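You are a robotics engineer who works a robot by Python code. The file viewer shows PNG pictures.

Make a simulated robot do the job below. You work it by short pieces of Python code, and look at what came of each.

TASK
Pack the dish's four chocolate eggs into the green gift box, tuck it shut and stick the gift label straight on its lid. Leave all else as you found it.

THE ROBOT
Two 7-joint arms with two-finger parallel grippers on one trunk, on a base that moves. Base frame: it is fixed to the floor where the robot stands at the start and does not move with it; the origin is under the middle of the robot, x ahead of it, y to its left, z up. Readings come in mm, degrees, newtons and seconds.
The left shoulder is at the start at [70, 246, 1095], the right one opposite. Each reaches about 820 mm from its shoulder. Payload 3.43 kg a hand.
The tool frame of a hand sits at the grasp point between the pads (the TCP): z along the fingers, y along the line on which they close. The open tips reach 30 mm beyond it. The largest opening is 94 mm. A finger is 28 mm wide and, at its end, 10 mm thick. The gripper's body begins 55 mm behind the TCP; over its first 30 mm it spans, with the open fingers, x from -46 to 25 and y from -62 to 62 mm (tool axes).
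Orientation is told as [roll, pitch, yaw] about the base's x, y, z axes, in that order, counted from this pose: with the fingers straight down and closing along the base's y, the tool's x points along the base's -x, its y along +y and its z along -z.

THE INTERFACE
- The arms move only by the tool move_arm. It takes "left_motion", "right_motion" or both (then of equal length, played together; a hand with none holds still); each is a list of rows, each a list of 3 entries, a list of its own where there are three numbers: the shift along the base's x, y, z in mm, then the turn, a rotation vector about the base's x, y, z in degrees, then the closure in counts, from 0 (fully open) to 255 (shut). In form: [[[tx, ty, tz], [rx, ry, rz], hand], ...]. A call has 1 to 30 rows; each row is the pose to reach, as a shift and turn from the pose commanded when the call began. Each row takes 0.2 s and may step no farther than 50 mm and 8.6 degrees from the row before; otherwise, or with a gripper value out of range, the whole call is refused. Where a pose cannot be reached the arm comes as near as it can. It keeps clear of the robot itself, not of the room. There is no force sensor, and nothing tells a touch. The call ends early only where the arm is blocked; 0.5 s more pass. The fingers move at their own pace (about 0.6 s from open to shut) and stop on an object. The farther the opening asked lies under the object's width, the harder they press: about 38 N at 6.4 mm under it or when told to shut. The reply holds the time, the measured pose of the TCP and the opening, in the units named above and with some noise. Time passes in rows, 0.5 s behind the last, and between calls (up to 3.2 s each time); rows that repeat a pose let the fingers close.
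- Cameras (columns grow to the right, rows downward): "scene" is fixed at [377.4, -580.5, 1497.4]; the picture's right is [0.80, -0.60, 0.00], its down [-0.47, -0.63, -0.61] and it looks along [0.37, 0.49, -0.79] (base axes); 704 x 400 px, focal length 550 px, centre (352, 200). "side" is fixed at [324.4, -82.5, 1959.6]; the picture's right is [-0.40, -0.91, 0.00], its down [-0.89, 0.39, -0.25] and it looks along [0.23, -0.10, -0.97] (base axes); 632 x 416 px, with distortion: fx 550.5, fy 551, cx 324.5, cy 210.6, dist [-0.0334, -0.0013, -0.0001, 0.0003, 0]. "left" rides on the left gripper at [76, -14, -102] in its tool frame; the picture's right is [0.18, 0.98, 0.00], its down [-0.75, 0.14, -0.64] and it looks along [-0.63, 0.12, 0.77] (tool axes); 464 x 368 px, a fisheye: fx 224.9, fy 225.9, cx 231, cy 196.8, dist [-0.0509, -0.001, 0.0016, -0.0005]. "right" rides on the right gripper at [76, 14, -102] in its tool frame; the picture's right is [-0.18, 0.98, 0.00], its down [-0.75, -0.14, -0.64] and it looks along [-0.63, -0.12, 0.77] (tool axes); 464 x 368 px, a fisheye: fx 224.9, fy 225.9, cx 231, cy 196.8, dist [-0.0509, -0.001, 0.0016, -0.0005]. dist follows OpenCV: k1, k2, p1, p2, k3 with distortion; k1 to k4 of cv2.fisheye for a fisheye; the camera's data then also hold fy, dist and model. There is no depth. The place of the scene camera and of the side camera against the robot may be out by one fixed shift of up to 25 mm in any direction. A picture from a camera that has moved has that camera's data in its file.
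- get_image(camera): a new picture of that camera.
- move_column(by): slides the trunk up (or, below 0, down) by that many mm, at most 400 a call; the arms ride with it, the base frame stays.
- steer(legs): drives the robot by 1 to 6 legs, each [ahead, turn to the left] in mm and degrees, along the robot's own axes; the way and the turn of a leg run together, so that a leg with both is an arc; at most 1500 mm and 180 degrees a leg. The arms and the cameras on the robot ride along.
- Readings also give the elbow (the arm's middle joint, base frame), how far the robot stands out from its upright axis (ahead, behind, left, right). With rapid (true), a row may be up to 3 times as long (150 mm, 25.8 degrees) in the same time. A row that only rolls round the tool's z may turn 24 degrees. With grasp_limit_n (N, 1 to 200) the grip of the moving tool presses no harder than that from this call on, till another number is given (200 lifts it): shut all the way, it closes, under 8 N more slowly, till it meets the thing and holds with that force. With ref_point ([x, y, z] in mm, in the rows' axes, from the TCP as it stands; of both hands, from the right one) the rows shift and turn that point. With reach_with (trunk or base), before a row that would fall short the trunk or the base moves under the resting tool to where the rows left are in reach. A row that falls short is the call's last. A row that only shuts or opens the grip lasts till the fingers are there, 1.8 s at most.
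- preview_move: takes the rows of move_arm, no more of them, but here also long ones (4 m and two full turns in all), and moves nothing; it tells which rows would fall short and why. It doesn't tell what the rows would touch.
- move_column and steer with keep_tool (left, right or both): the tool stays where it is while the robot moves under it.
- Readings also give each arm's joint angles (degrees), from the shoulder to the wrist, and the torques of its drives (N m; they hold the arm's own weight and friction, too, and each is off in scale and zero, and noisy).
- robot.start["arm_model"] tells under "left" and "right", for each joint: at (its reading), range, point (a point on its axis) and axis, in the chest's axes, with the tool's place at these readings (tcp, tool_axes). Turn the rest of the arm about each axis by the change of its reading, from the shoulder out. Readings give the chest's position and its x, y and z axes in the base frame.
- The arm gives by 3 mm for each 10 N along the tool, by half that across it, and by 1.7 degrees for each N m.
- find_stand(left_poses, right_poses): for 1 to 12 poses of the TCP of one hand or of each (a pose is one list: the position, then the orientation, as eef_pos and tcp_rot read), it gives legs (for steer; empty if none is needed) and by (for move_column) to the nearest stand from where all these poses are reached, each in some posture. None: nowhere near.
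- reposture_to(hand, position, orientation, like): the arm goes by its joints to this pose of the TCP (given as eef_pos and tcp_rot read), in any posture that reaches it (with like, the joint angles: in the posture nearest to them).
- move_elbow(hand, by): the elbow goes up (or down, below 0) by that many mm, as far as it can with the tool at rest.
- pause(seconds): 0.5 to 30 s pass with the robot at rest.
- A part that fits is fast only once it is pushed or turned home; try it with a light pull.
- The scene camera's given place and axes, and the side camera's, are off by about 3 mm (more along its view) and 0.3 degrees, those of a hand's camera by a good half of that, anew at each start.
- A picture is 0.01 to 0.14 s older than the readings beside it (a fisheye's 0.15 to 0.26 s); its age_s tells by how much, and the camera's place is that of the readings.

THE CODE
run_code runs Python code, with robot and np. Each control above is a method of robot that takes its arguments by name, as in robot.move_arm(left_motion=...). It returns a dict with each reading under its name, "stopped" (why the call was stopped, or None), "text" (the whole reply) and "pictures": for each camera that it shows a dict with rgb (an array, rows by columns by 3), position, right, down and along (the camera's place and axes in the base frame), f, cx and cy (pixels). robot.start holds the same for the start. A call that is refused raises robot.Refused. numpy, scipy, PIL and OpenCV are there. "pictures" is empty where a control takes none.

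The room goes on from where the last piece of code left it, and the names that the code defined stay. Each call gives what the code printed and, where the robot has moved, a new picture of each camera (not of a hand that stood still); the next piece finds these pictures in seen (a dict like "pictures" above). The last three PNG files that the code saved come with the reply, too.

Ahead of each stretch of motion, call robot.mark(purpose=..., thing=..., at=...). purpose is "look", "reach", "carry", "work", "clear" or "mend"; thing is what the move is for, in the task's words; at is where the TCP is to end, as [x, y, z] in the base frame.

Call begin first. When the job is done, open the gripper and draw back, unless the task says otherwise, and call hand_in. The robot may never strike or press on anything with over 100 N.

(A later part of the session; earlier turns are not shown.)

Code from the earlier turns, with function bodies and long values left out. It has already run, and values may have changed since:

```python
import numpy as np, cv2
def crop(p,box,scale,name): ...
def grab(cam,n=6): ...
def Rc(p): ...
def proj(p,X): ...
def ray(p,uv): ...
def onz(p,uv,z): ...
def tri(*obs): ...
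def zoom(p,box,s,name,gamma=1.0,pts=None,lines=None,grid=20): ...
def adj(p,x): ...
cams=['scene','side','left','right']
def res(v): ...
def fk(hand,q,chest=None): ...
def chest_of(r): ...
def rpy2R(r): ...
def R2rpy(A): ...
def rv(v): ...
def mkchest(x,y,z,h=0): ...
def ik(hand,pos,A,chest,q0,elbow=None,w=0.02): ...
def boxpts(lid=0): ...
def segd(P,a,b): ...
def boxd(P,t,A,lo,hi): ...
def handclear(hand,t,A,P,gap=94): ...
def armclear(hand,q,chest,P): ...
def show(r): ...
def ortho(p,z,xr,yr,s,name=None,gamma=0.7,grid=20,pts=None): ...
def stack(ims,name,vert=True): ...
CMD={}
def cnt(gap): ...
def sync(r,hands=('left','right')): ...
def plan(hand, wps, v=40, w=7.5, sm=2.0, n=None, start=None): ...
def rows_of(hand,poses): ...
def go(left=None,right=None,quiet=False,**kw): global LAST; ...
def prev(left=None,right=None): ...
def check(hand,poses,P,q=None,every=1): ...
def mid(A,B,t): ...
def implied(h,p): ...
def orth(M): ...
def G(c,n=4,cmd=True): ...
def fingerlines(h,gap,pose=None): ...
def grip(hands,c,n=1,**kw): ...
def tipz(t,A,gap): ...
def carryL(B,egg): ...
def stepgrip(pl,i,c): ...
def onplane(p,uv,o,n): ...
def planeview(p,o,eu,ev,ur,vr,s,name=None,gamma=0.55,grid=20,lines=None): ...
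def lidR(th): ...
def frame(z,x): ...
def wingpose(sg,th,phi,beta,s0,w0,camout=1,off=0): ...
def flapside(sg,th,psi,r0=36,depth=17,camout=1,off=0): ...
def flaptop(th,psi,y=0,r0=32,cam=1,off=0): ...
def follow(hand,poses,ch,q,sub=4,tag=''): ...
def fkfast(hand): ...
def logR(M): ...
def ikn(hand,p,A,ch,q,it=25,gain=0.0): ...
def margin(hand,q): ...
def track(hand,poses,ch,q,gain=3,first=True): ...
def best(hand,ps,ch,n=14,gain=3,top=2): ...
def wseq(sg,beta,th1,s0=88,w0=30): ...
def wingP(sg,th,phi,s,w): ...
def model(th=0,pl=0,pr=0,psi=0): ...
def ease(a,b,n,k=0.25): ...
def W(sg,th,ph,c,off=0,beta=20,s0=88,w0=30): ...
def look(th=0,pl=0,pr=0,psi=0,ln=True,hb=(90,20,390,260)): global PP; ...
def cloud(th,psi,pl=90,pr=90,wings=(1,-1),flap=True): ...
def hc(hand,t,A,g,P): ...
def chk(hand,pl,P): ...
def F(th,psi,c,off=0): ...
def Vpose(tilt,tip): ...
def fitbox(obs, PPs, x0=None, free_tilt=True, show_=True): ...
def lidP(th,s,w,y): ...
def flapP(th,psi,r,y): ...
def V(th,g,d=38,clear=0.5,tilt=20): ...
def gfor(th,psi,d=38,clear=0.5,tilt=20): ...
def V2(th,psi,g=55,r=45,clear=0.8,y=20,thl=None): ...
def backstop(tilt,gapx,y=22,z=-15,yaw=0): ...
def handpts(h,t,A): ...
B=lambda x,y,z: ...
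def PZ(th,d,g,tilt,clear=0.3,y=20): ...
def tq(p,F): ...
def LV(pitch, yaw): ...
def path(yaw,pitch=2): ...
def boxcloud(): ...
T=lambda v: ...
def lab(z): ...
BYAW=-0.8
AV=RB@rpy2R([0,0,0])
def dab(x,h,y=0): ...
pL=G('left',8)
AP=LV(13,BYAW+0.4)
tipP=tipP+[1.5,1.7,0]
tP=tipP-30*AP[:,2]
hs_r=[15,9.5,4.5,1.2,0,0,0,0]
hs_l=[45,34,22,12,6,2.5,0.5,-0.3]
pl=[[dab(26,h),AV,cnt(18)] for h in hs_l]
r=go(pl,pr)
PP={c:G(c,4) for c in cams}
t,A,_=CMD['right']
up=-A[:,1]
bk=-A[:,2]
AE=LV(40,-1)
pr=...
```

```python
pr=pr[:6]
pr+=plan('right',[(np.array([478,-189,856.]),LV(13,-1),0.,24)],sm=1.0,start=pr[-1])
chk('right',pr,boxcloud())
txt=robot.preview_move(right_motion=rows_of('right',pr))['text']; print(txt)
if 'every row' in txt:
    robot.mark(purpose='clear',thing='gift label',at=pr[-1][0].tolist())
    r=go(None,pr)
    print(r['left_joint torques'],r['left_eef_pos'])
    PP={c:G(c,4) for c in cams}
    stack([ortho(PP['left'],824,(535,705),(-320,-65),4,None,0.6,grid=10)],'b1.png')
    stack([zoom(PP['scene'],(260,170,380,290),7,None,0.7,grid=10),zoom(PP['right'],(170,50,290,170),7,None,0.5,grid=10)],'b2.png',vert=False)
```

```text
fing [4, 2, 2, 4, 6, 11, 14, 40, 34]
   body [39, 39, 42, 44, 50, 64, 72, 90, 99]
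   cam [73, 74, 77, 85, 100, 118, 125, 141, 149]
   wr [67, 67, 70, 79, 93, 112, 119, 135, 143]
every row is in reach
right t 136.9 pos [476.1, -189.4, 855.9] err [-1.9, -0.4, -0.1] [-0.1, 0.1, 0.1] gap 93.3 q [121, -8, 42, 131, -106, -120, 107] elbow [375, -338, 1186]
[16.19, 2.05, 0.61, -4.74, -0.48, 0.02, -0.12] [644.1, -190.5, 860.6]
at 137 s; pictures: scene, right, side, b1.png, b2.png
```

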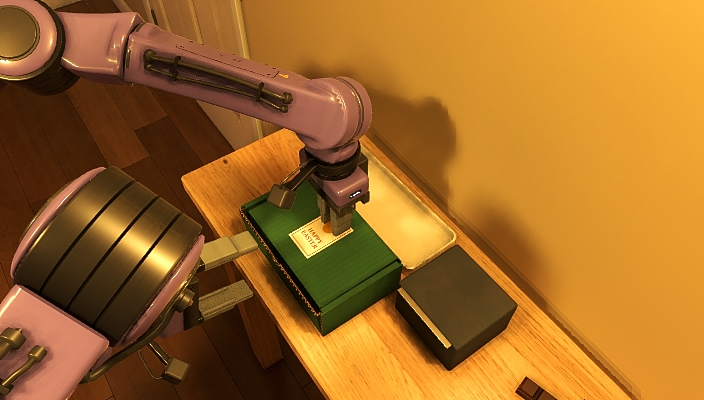

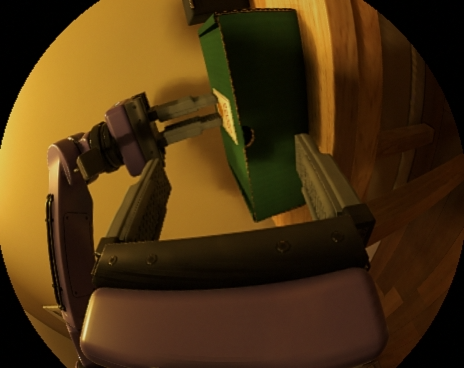

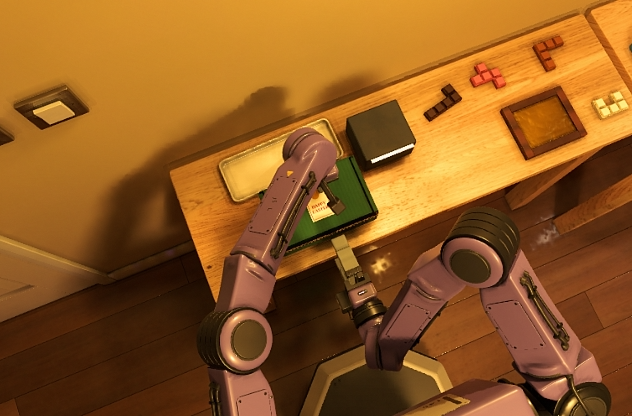

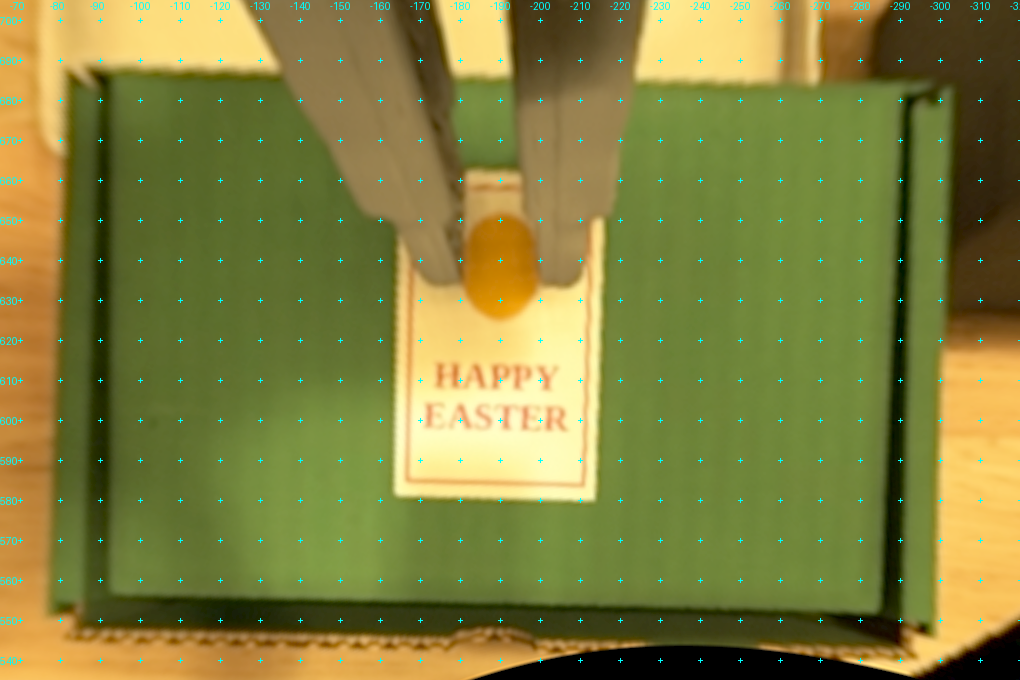

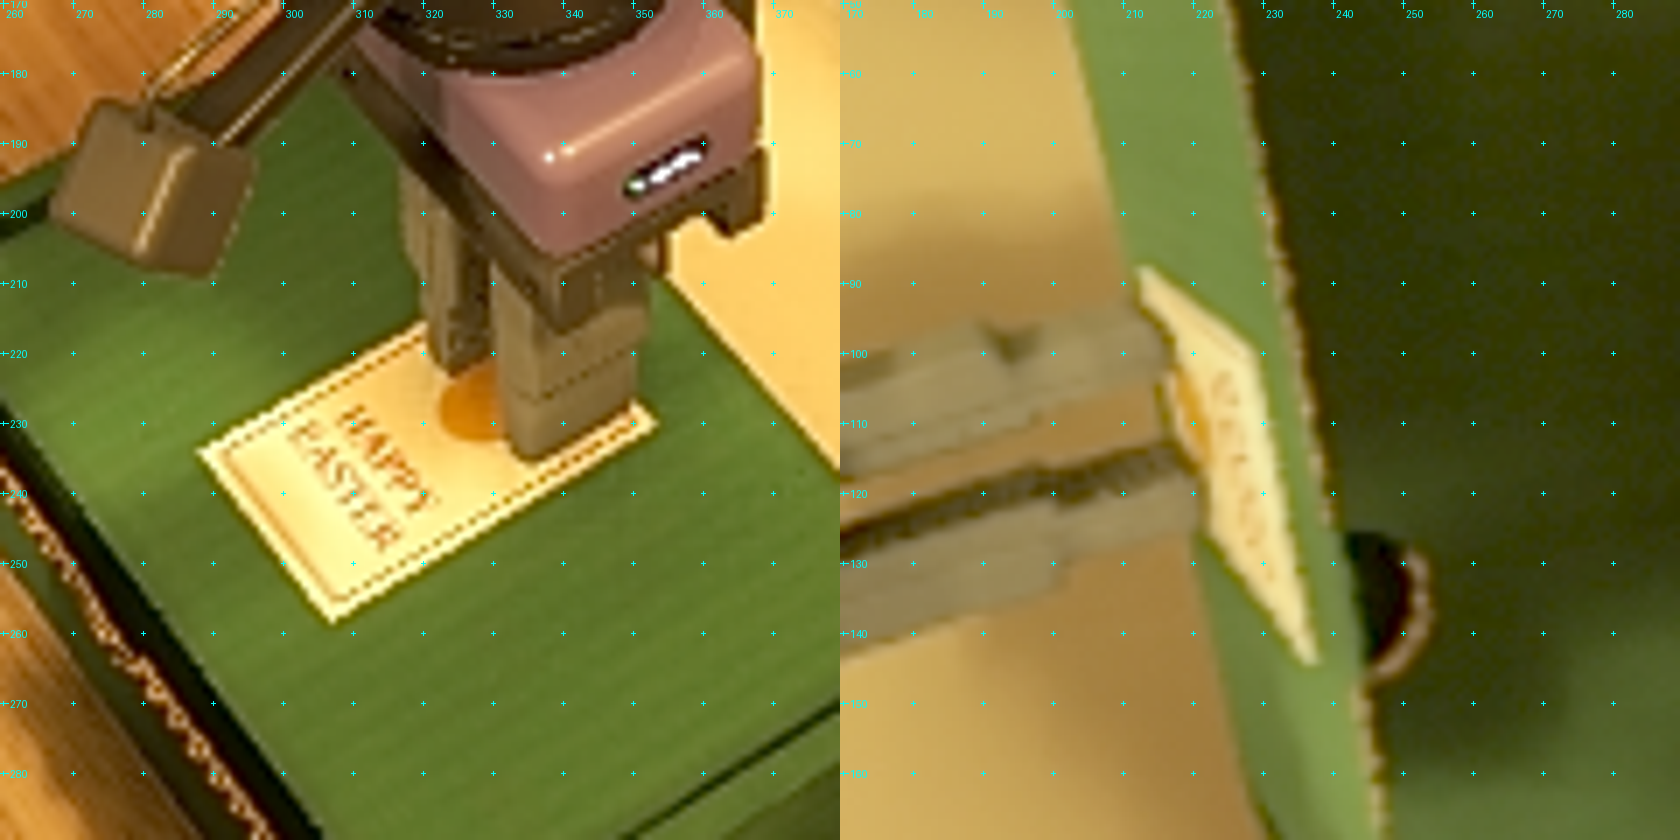

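```python
PP={c:G(c,6) for c in cams}
zoom(PP['scene'],(230,160,420,345),6,'b1.png',0.55,grid=10)
zoom(PP['right'],(185,0,325,235),5,'b2.png',0.4,grid=10)
zoom(PP['left'],(70,0,420,230),4,'b3.png',0.5,grid=20)
```

```text
at 137 s; pictures: b1.png, b2.png, b3.png
```

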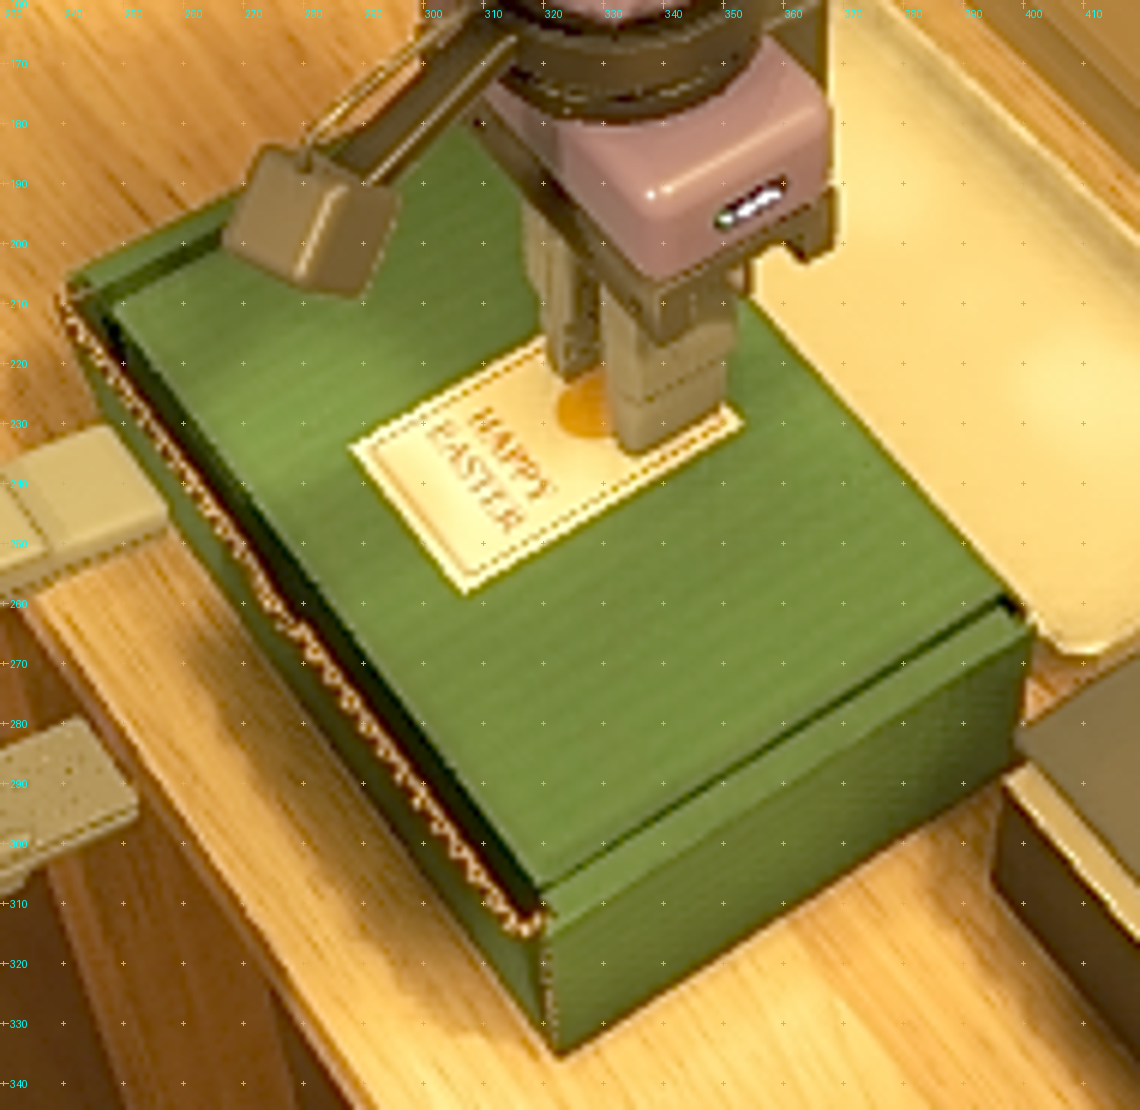

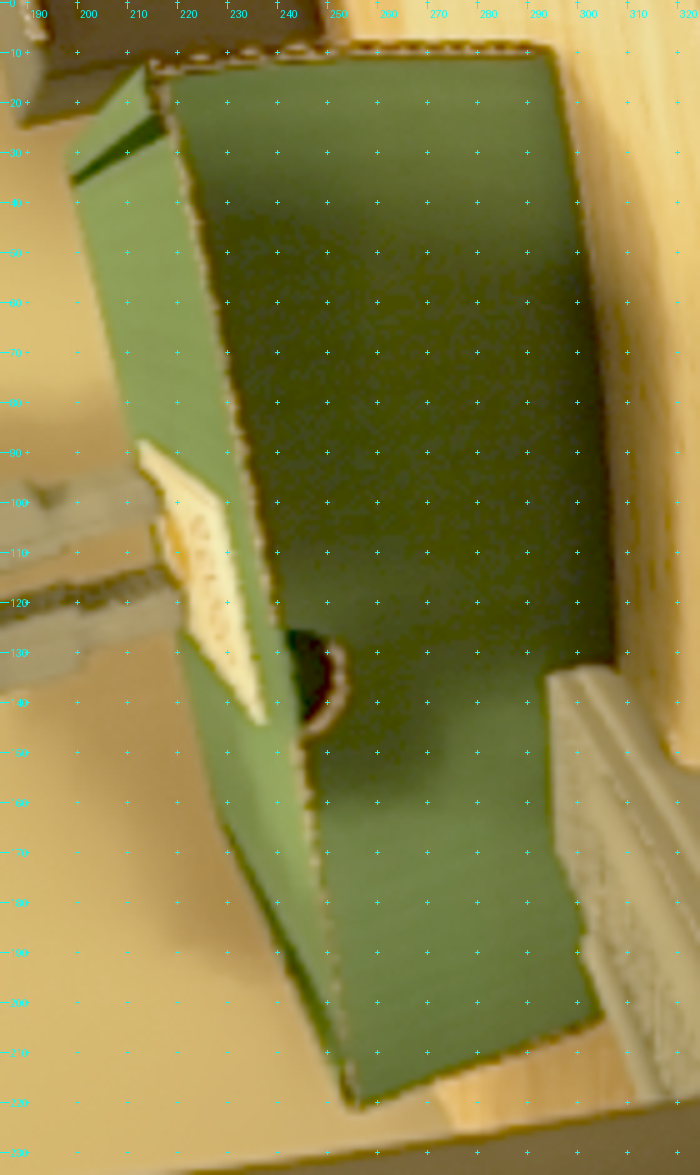

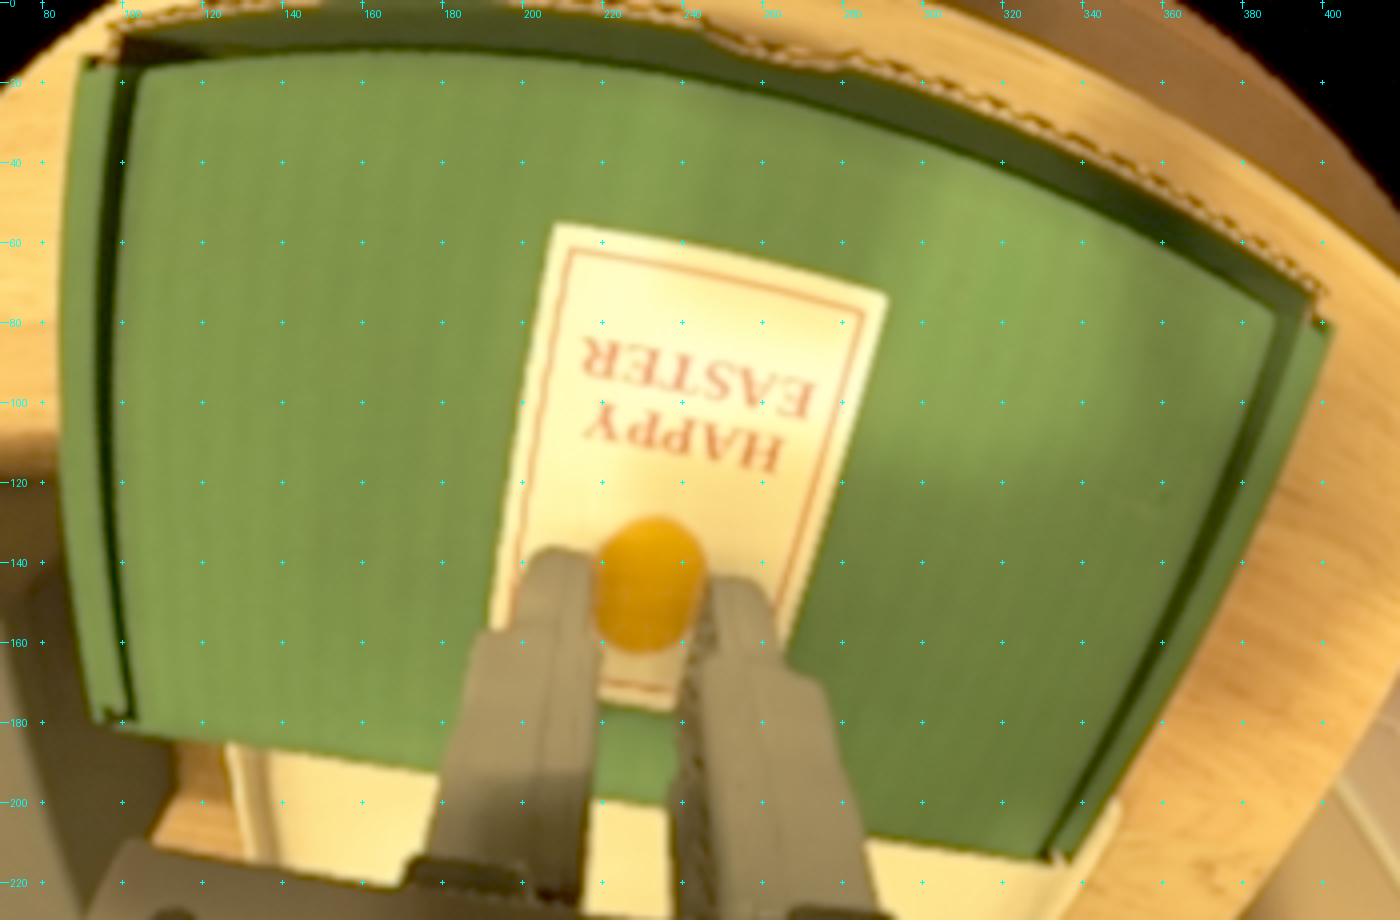

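```python
sc=PP['scene']
for nm,uv,z in (('FRt',(321.5,313.5),826),('FRb',(323,335.4),759),('BRt',(401.8,262.5),826),('FLt',(240.5,205.8),826)): print(nm,onz(sc,np.array(uv),z).round(1))
print('earlier FRb',onz(sc,np.array((324,334.3)),759).round(1))
pR=PP['right']
for uv in ((307.5,100),(305,60),(300,30)): print('wall foot',onz(pR,np.array(uv),760).round(1))
t,A,g=CMD['right']
tip=t+30*A[:,2]+46.6*A[:,1]; print('lower tip',tip.round(1))
d=np.array([550.2,-190,811])-tip
pr=[[t+d*f+np.array([0,0,0]),A,g] for f in (0.3,0.62,0.82,0.92,0.98,1.0,1.0)]
lt,lA,lg=CMD['left']; camL=lt+lA@np.array([76,-14,-102.])
print('left camera to right hand',hc('right',pr[-1][0],A,g,np.array([camL])))
chk('right',pr,np.array([B(-133,y,-30) for y in (-50,50)]))
prev(None,pr)
```

```text
FRt [ 548.1 -300.   826. ]
FRb [ 547.1 -300.1  759. ]
BRt [ 681.9 -303.1  826. ]
FLt [551.1 -82.5 826. ]
earlier FRb [ 549.2 -299.6  759. ]
wall foot [ 555.3 -206.1  760. ]
wall foot [ 552.6 -245.6  760. ]
wall foot [ 553.4 -274.7  760. ]
lower tip [ 496.7 -189.3  803.8]
left camera to right hand {'fing': np.float64(40.8423381847261), 'body': np.float64(81.33300670343289), 'cam': np.float64(156.5724590276742), 'wr': np.float64(128.32757377805942)}
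   fing [36, 39, 37, 35, 35, 34, 34]
   body [87, 75, 69, 67, 65, 65, 65]
   cam [139, 129, 123, 121, 119, 119, 119]
   wr [133, 123, 117, 114, 113, 112, 112]
preview: every row is in reach
at 137 s; pictures: scene, side
```

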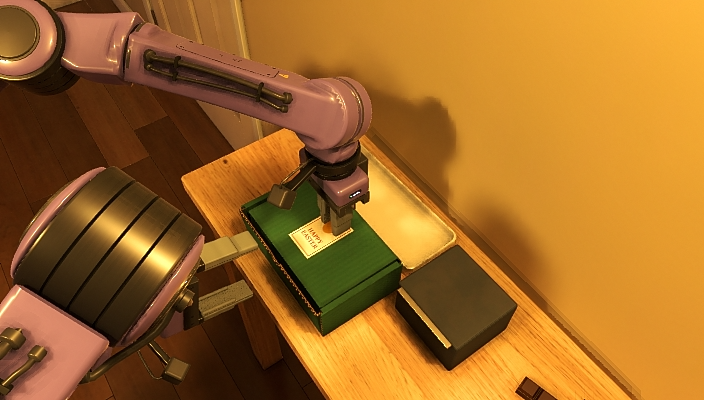

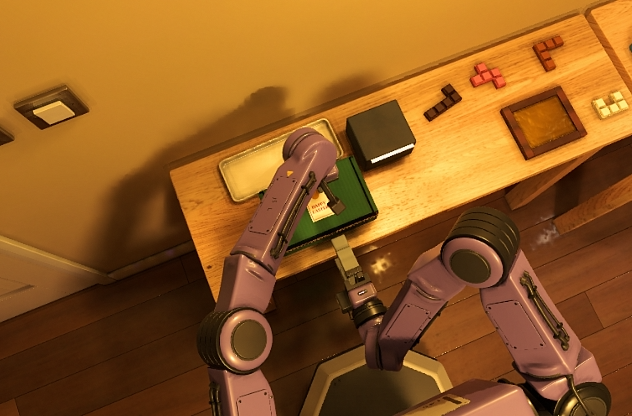

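```python
d=np.array([549.8,-190,811])-tip
pr=[[t+d*f,A,g] for f in (0.3,0.62,0.82,0.92,0.98,1.0,1.0)]
robot.mark(purpose='mend',thing='front wall of the green gift box',at=pr[-1][0].tolist())
r=go(None,pr)
print(r['right_joint torques'],r['left_joint torques'],r['left_eef_pos'])
PP={c:G(c,4) for c in cams}
zoom(PP['scene'],(230,160,420,345),5,'b1.png',0.55,grid=10)
ortho(PP['left'],824,(535,705),(-320,-65),4,'b2.png',0.6,grid=10)
```

```text
right t 138.3 pos [527.2, -189.3, 862.7] err [-3.9, 0.4, -0.5] [0.0, 0.6, 0.1] gap 94.0 q [123, -4, 39, 125, -116, -107, 96] elbow [373, -357, 1194]
[18.77, 3.6, 3.59, -3.08, -0.86, -1.03, -0.05] [15.91, 0.98, 1.17, -2.8, 0.32, -0.13, -0.08] [646.3, -190.8, 861.1]
at 138 s; pictures: scene, right, side, b1.png, b2.png
```

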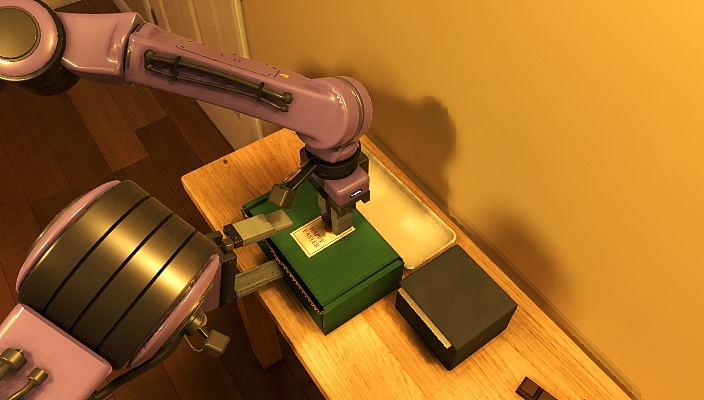

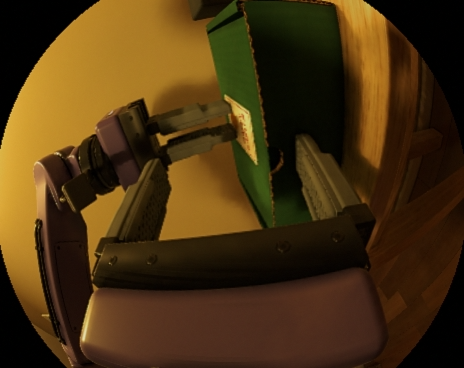

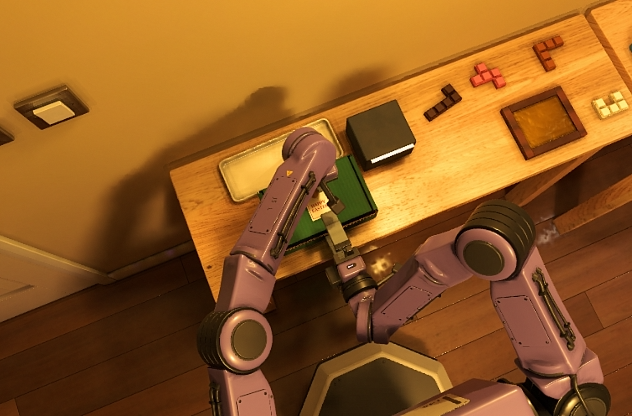

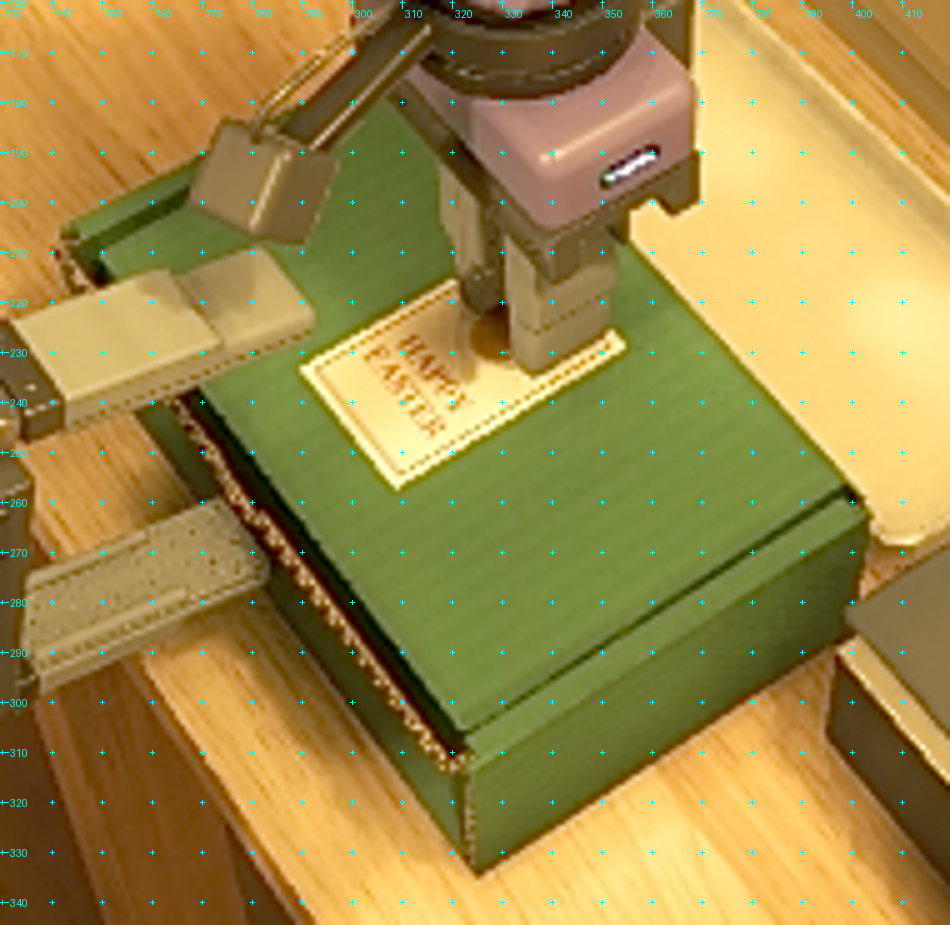

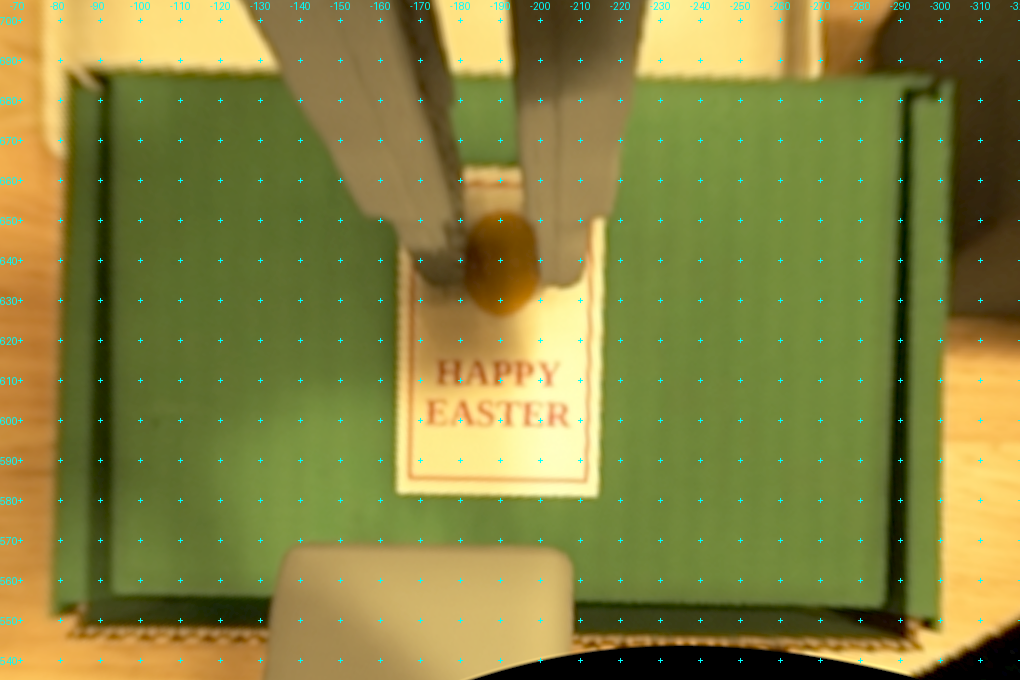

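```python
t,A,g=CMD['right']
pr=[[t+np.array([x,0,0.]),A,g] for x in (1.5,3,4.5,4.5,4.5)]
robot.mark(purpose='mend',thing='front wall of the green gift box',at=pr[-1][0].tolist())
r=go(None,pr)
print(r['right_joint torques'],r['left_joint torques'],r['left_eef_pos'])
PP={c:G(c,4) for c in cams}
zoom(PP['scene'],(230,160,420,345),5,'b1.png',0.55,grid=10)
ortho(PP['left'],824,(535,705),(-320,-65),4,'b2.png',0.6,grid=10)
```

```text
right t 139.4 pos [531.8, -188.6, 862.7] err [-3.8, 1.1, -0.5] [-0.2, 0.9, 0.1] gap 94.0 q [123, -4, 39, 125, -116, -106, 95] elbow [374, -362, 1196]
[18.82, 3.66, 3.93, -4.29, -1.13, -1.09, 0.01] [15.67, 0.82, 1.38, -2.56, 0.55, -0.17, -0.05] [646.5, -190.7, 861.0]
at 139 s; pictures: scene, right, side, b1.png, b2.png
```

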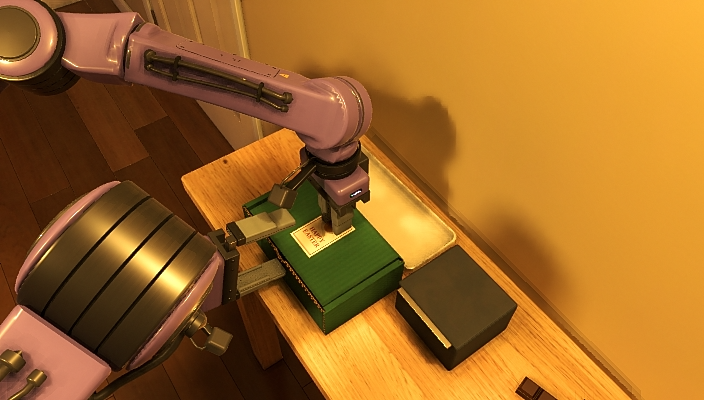

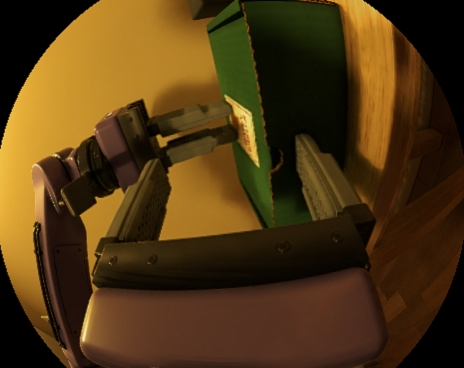

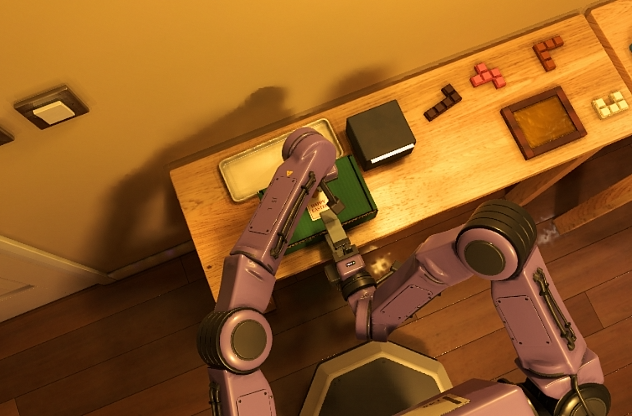

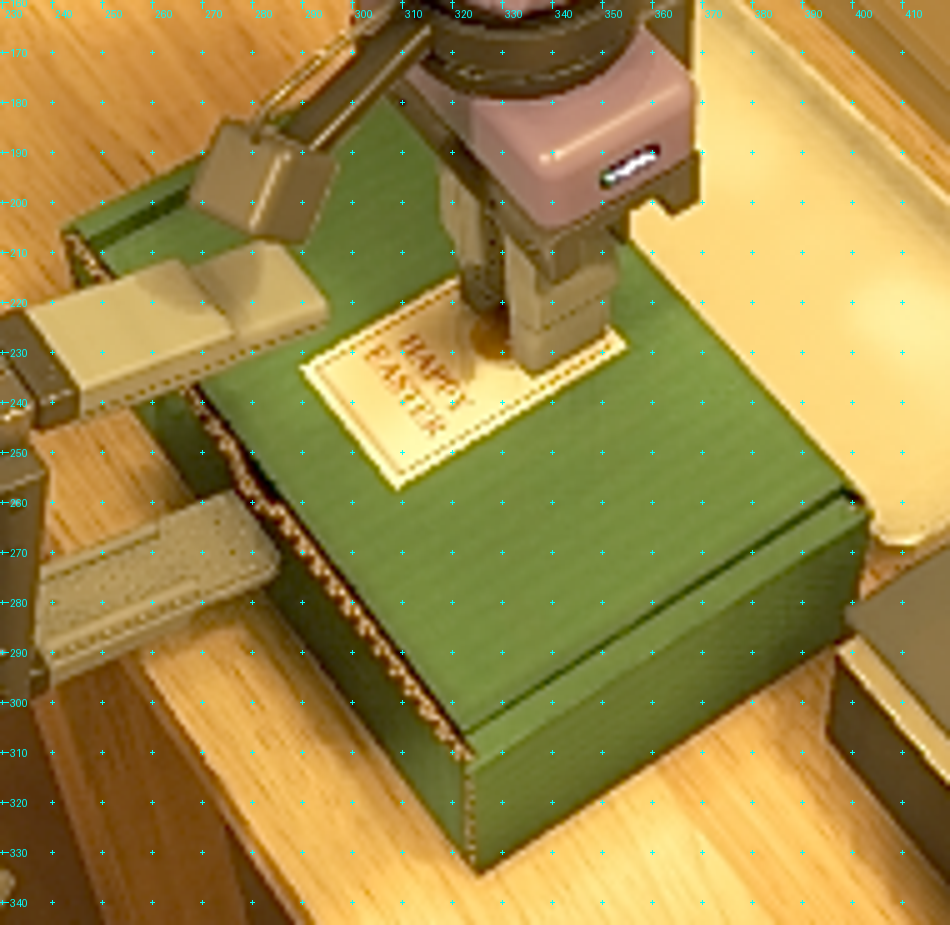

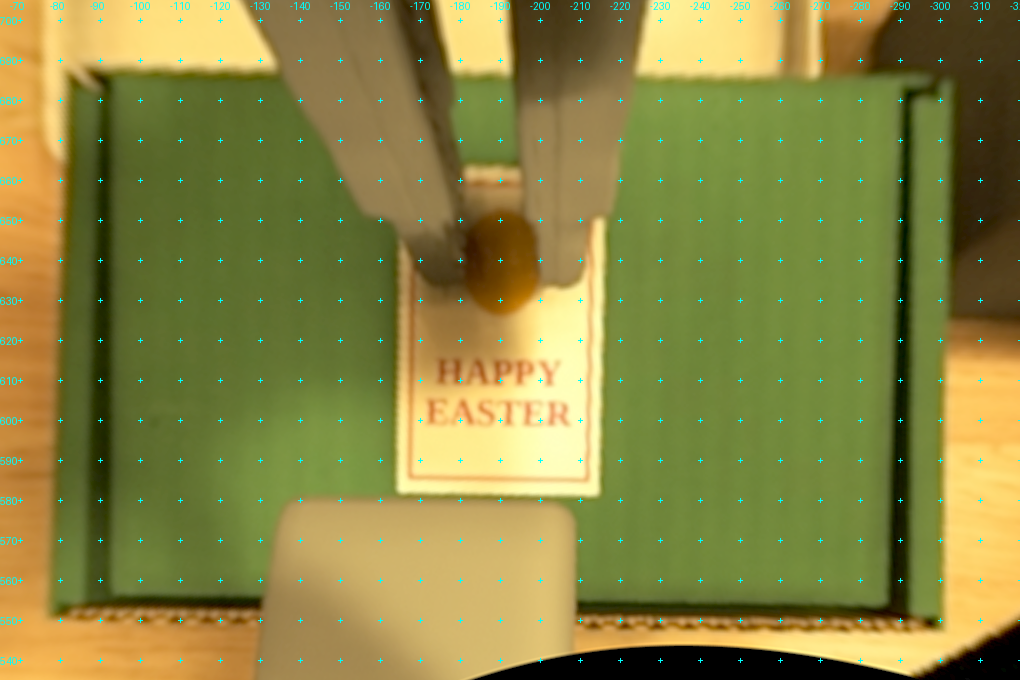

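```python
t,A,g=CMD['left']
pl=[[t+np.array([x,0,0.]),A,g] for x in (-1.5,-3,-4.5,-5,-5)]
robot.mark(purpose='mend',thing='lid of the green gift box',at=pl[-1][0].tolist())
r=go(pl,None)
print(r['right_joint torques'],r['left_joint torques'],r['right_eef_pos'])
PP={c:G(c,4) for c in cams}
zoom(PP['scene'],(230,160,420,345),5,'b1.png',0.55,grid=10)
ortho(PP['left'],824,(535,705),(-320,-65),4,'b2.png',0.6,grid=10)
```

```text
left t 140.5 pos [641.2, -189.5, 859.2] err [0.2, 0.7, 3.0] [-0.3, -0.9, -0.2] gap 18.1 q [105, -6, 58, 50, -30, -89, 73] elbow [404, 39, 1117]
[18.6, 3.54, 3.85, -4.45, -1.08, -1.23, 0.02] [16.46, 0.2, 1.6, -2.2, 0.92, -0.1, 0.08] [531.7, -189.4, 862.3]
at 141 s; pictures: scene, left, side, b1.png, b2.png
```

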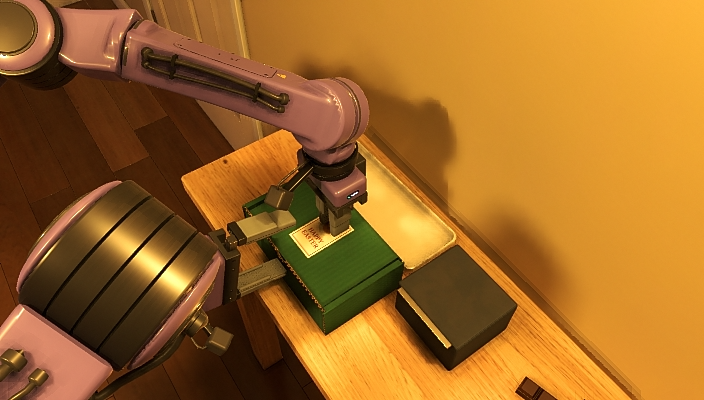

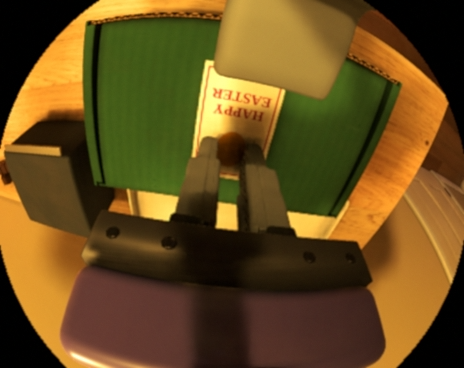

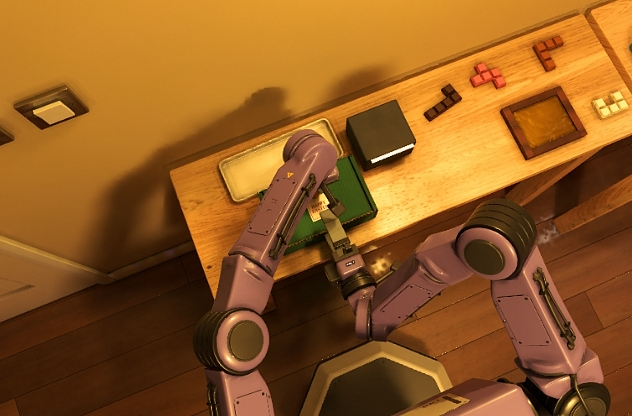

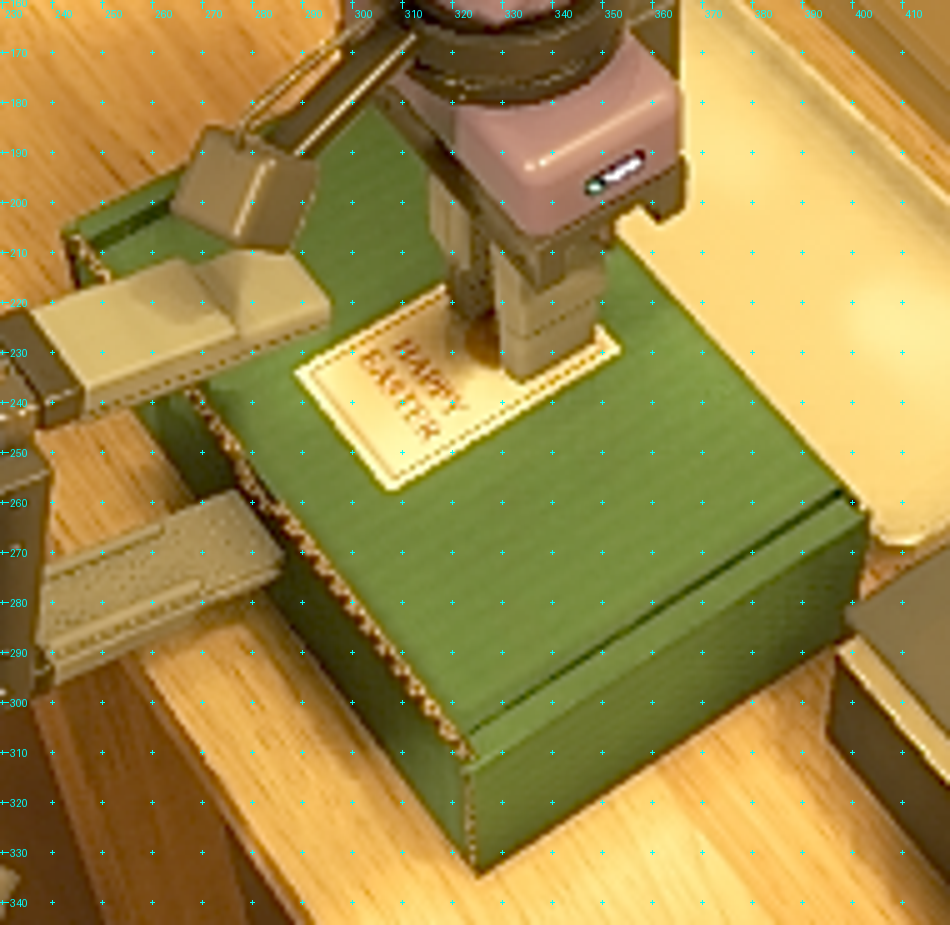

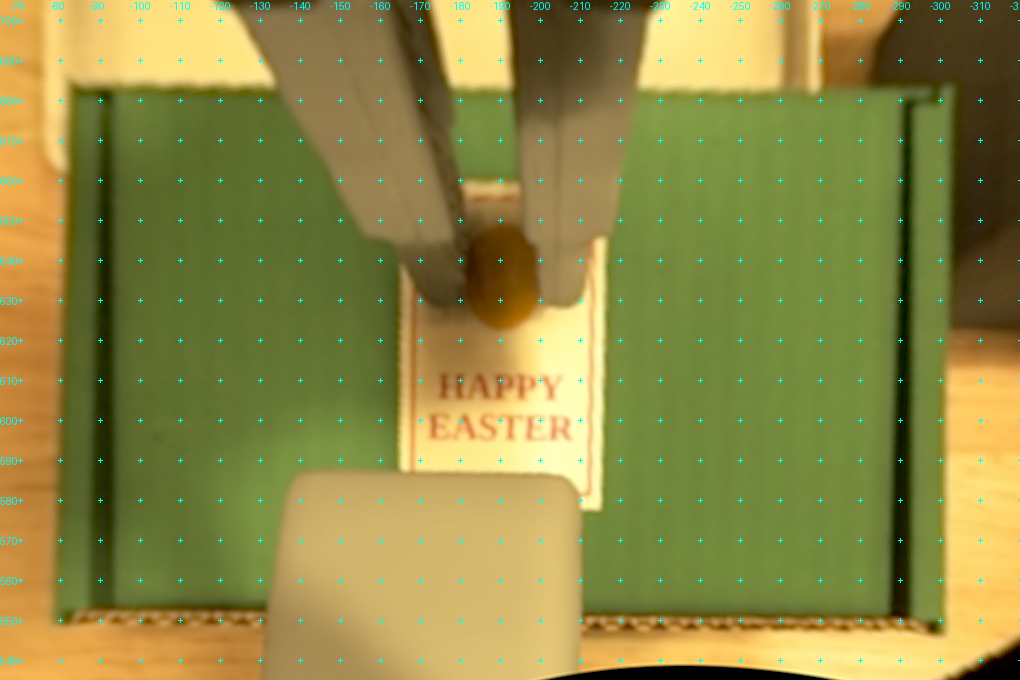

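```python
lt,lA,lg=CMD['left']; t,A,g=CMD['right']
def dl(x,h): return [np.array([x,-190.0+(620-x)*0.014,856.5+h]),lA,lg]
pl=[dl(641.3,3),dl(640,8),dl(631,10),dl(621,8.5),dl(617.5,3.5),dl(617.5,0),dl(617.5,-1.2),dl(617.5,-1.2)]
pr=[[t+np.array(d,float),A,g] for d in ([-3,0,0],[-9,0,0],[-25,0,-2],[-45,0,-5],[-56,0,-7],[-58,0,-7])]
robot.mark(purpose='work',thing='gift label',at=pl[-1][0].tolist())
r=go(pl,pr)
print(r['left_joint torques'])
PP={c:G(c,4) for c in cams}
zoom(PP['scene'],(230,160,420,345),5,'b1.png',0.55,grid=10)
stack([ortho(PP['left'],824,(535,705),(-320,-65),3.5,None,0.6,grid=10),zoom(PP['right'],(180,50,280,170),5,None,0.5,grid=10)],'b2.png',vert=False)
```

```text
left t 142.8 pos [617.9, -189.9, 860.4] err [0.4, 0.1, 5.1] [-0.4, -0.6, -0.0] gap 17.7 q [108, -3, 58, 60, -32, -86, 77] elbow [398, 56, 1131]
right t 142.8 pos [476.1, -188.7, 857.1] err [-1.5, 1.0, 0.9] [-0.1, 0.2, -0.0] gap 93.6 q [122, -8, 42, 132, -106, -120, 106] elbow [374, -341, 1186]
[16.69, 0.71, 1.84, -4.25, 0.11, -0.03, -0.08]
at 143 s; pictures: scene, right, left, side, b1.png, b2.png
```

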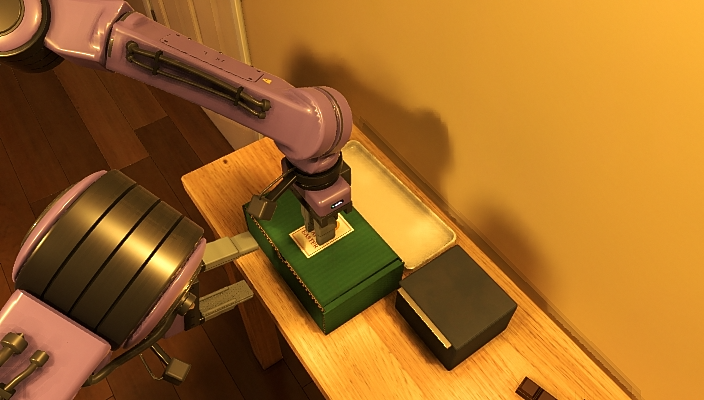

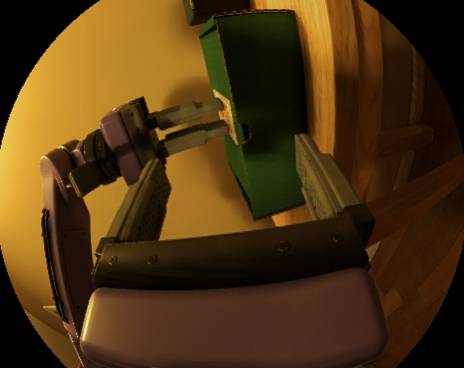

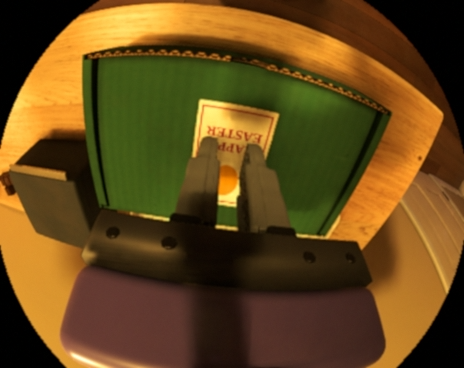

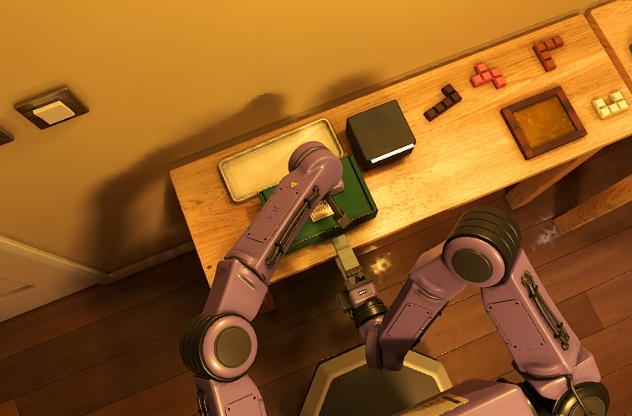

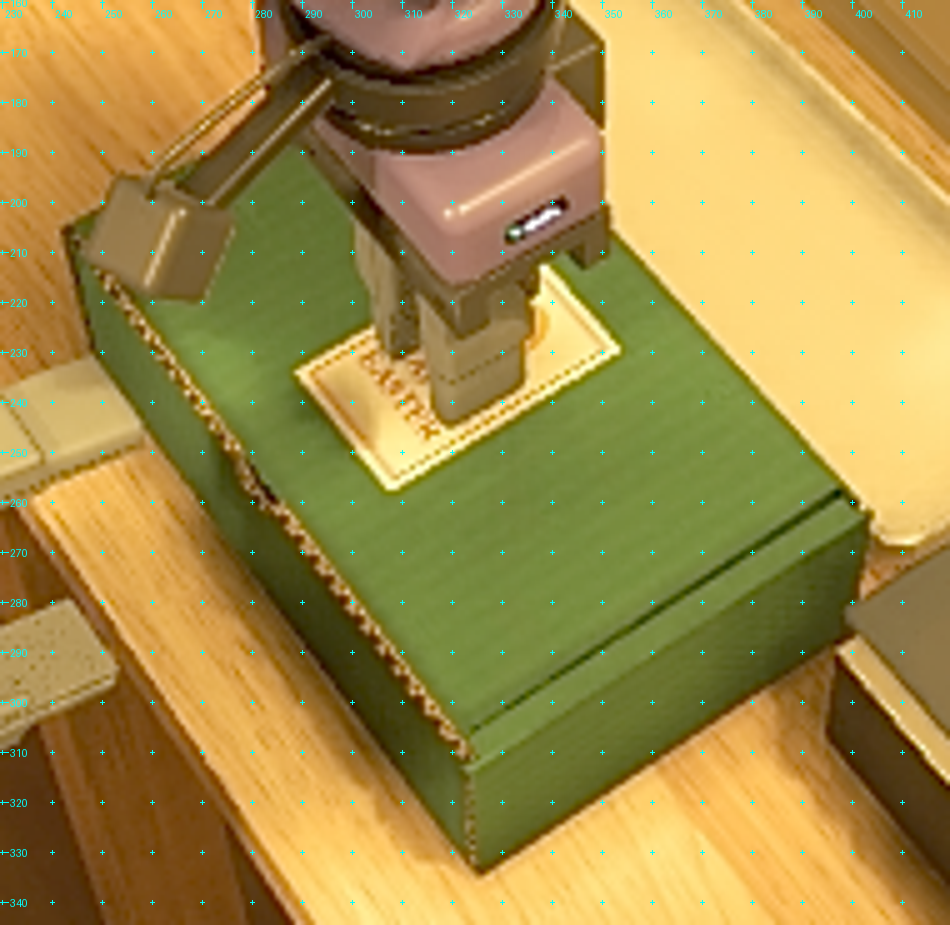

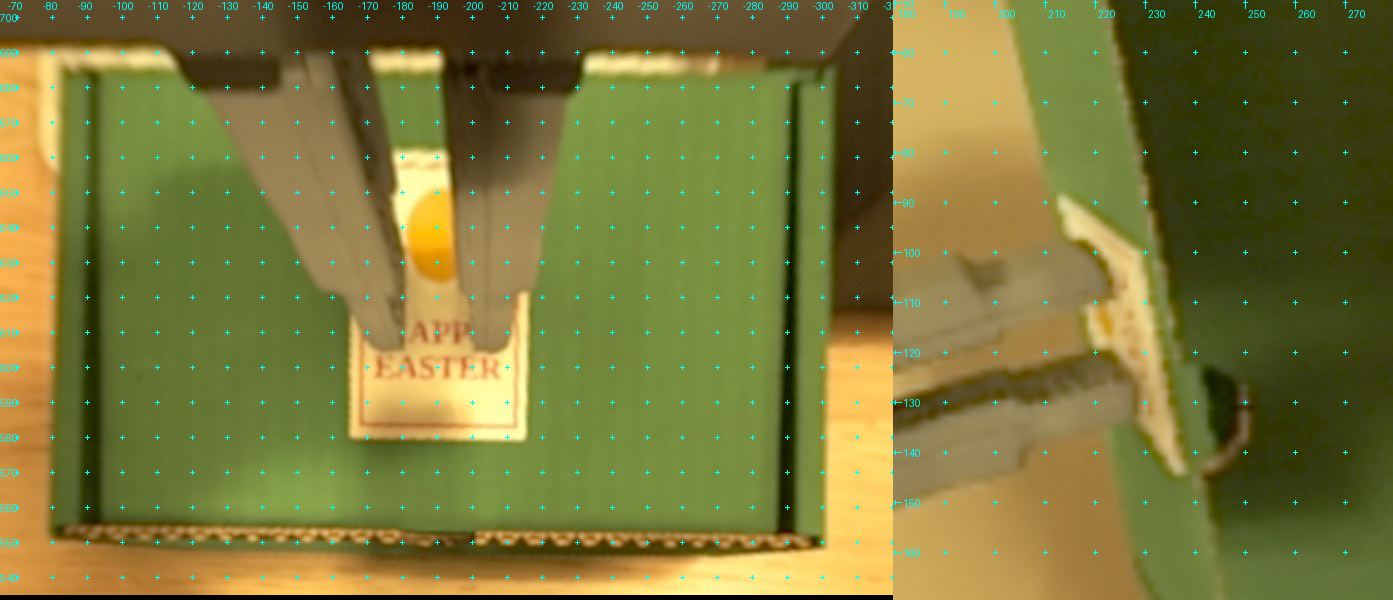

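```python
def dr(x,h,a):
    A=rv([0,a,0])@lA; tip=np.array([x,-190.0+(620-x)*0.014,826.5+h]); return [tip-30*A[:,2],A,lg]
pl=[dr(617.5,-1.2,-1),dr(617.5,-1.0,-2),dr(617.5,4,-2),dr(615,9,-2),dr(605,10.5,-2),dr(595,8.5,-2),dr(591.5,3.5,-2),dr(591.5,-0.3,-2),dr(591.5,-1.6,-2),dr(591.5,-1.8,-1),dr(591.5,-1.8,0)]
camL=np.array([p+A@np.array([76,-14,-102.]) for p,A,_ in pl]); print(hc('right',*CMD['right'],camL))
robot.mark(purpose='work',thing='gift label',at=pl[-1][0].tolist())
r=go(pl,None)
print(r['left_joint torques'])
PP={c:G(c,4) for c in cams}
zoom(PP['scene'],(230,160,420,345),5,'b1.png',0.55,grid=10)
stack([ortho(PP['left'],824,(535,705),(-320,-65),3.5,None,0.6,grid=10),zoom(PP['right'],(180,50,280,170),5,None,0.5,grid=10)],'b2.png',vert=False)
```

```text
{'fing': np.float64(40.907397309118075), 'body': np.float64(77.29150726476715), 'cam': np.float64(153.12877515286925), 'wr': np.float64(124.66069244611083)}
left t 145.4 pos [591.1, -189.5, 859.0] err [-0.4, 0.1, 4.3] [-0.0, -0.1, -0.0] gap 18.1 q [111, 0, 58, 69, -34, -83, 81] elbow [403, 69, 1146]
[16.66, 0.79, 2.56, -5.41, -0.05, 0.33, -0.15]
at 145 s; pictures: scene, left, side, b1.png, b2.png
```

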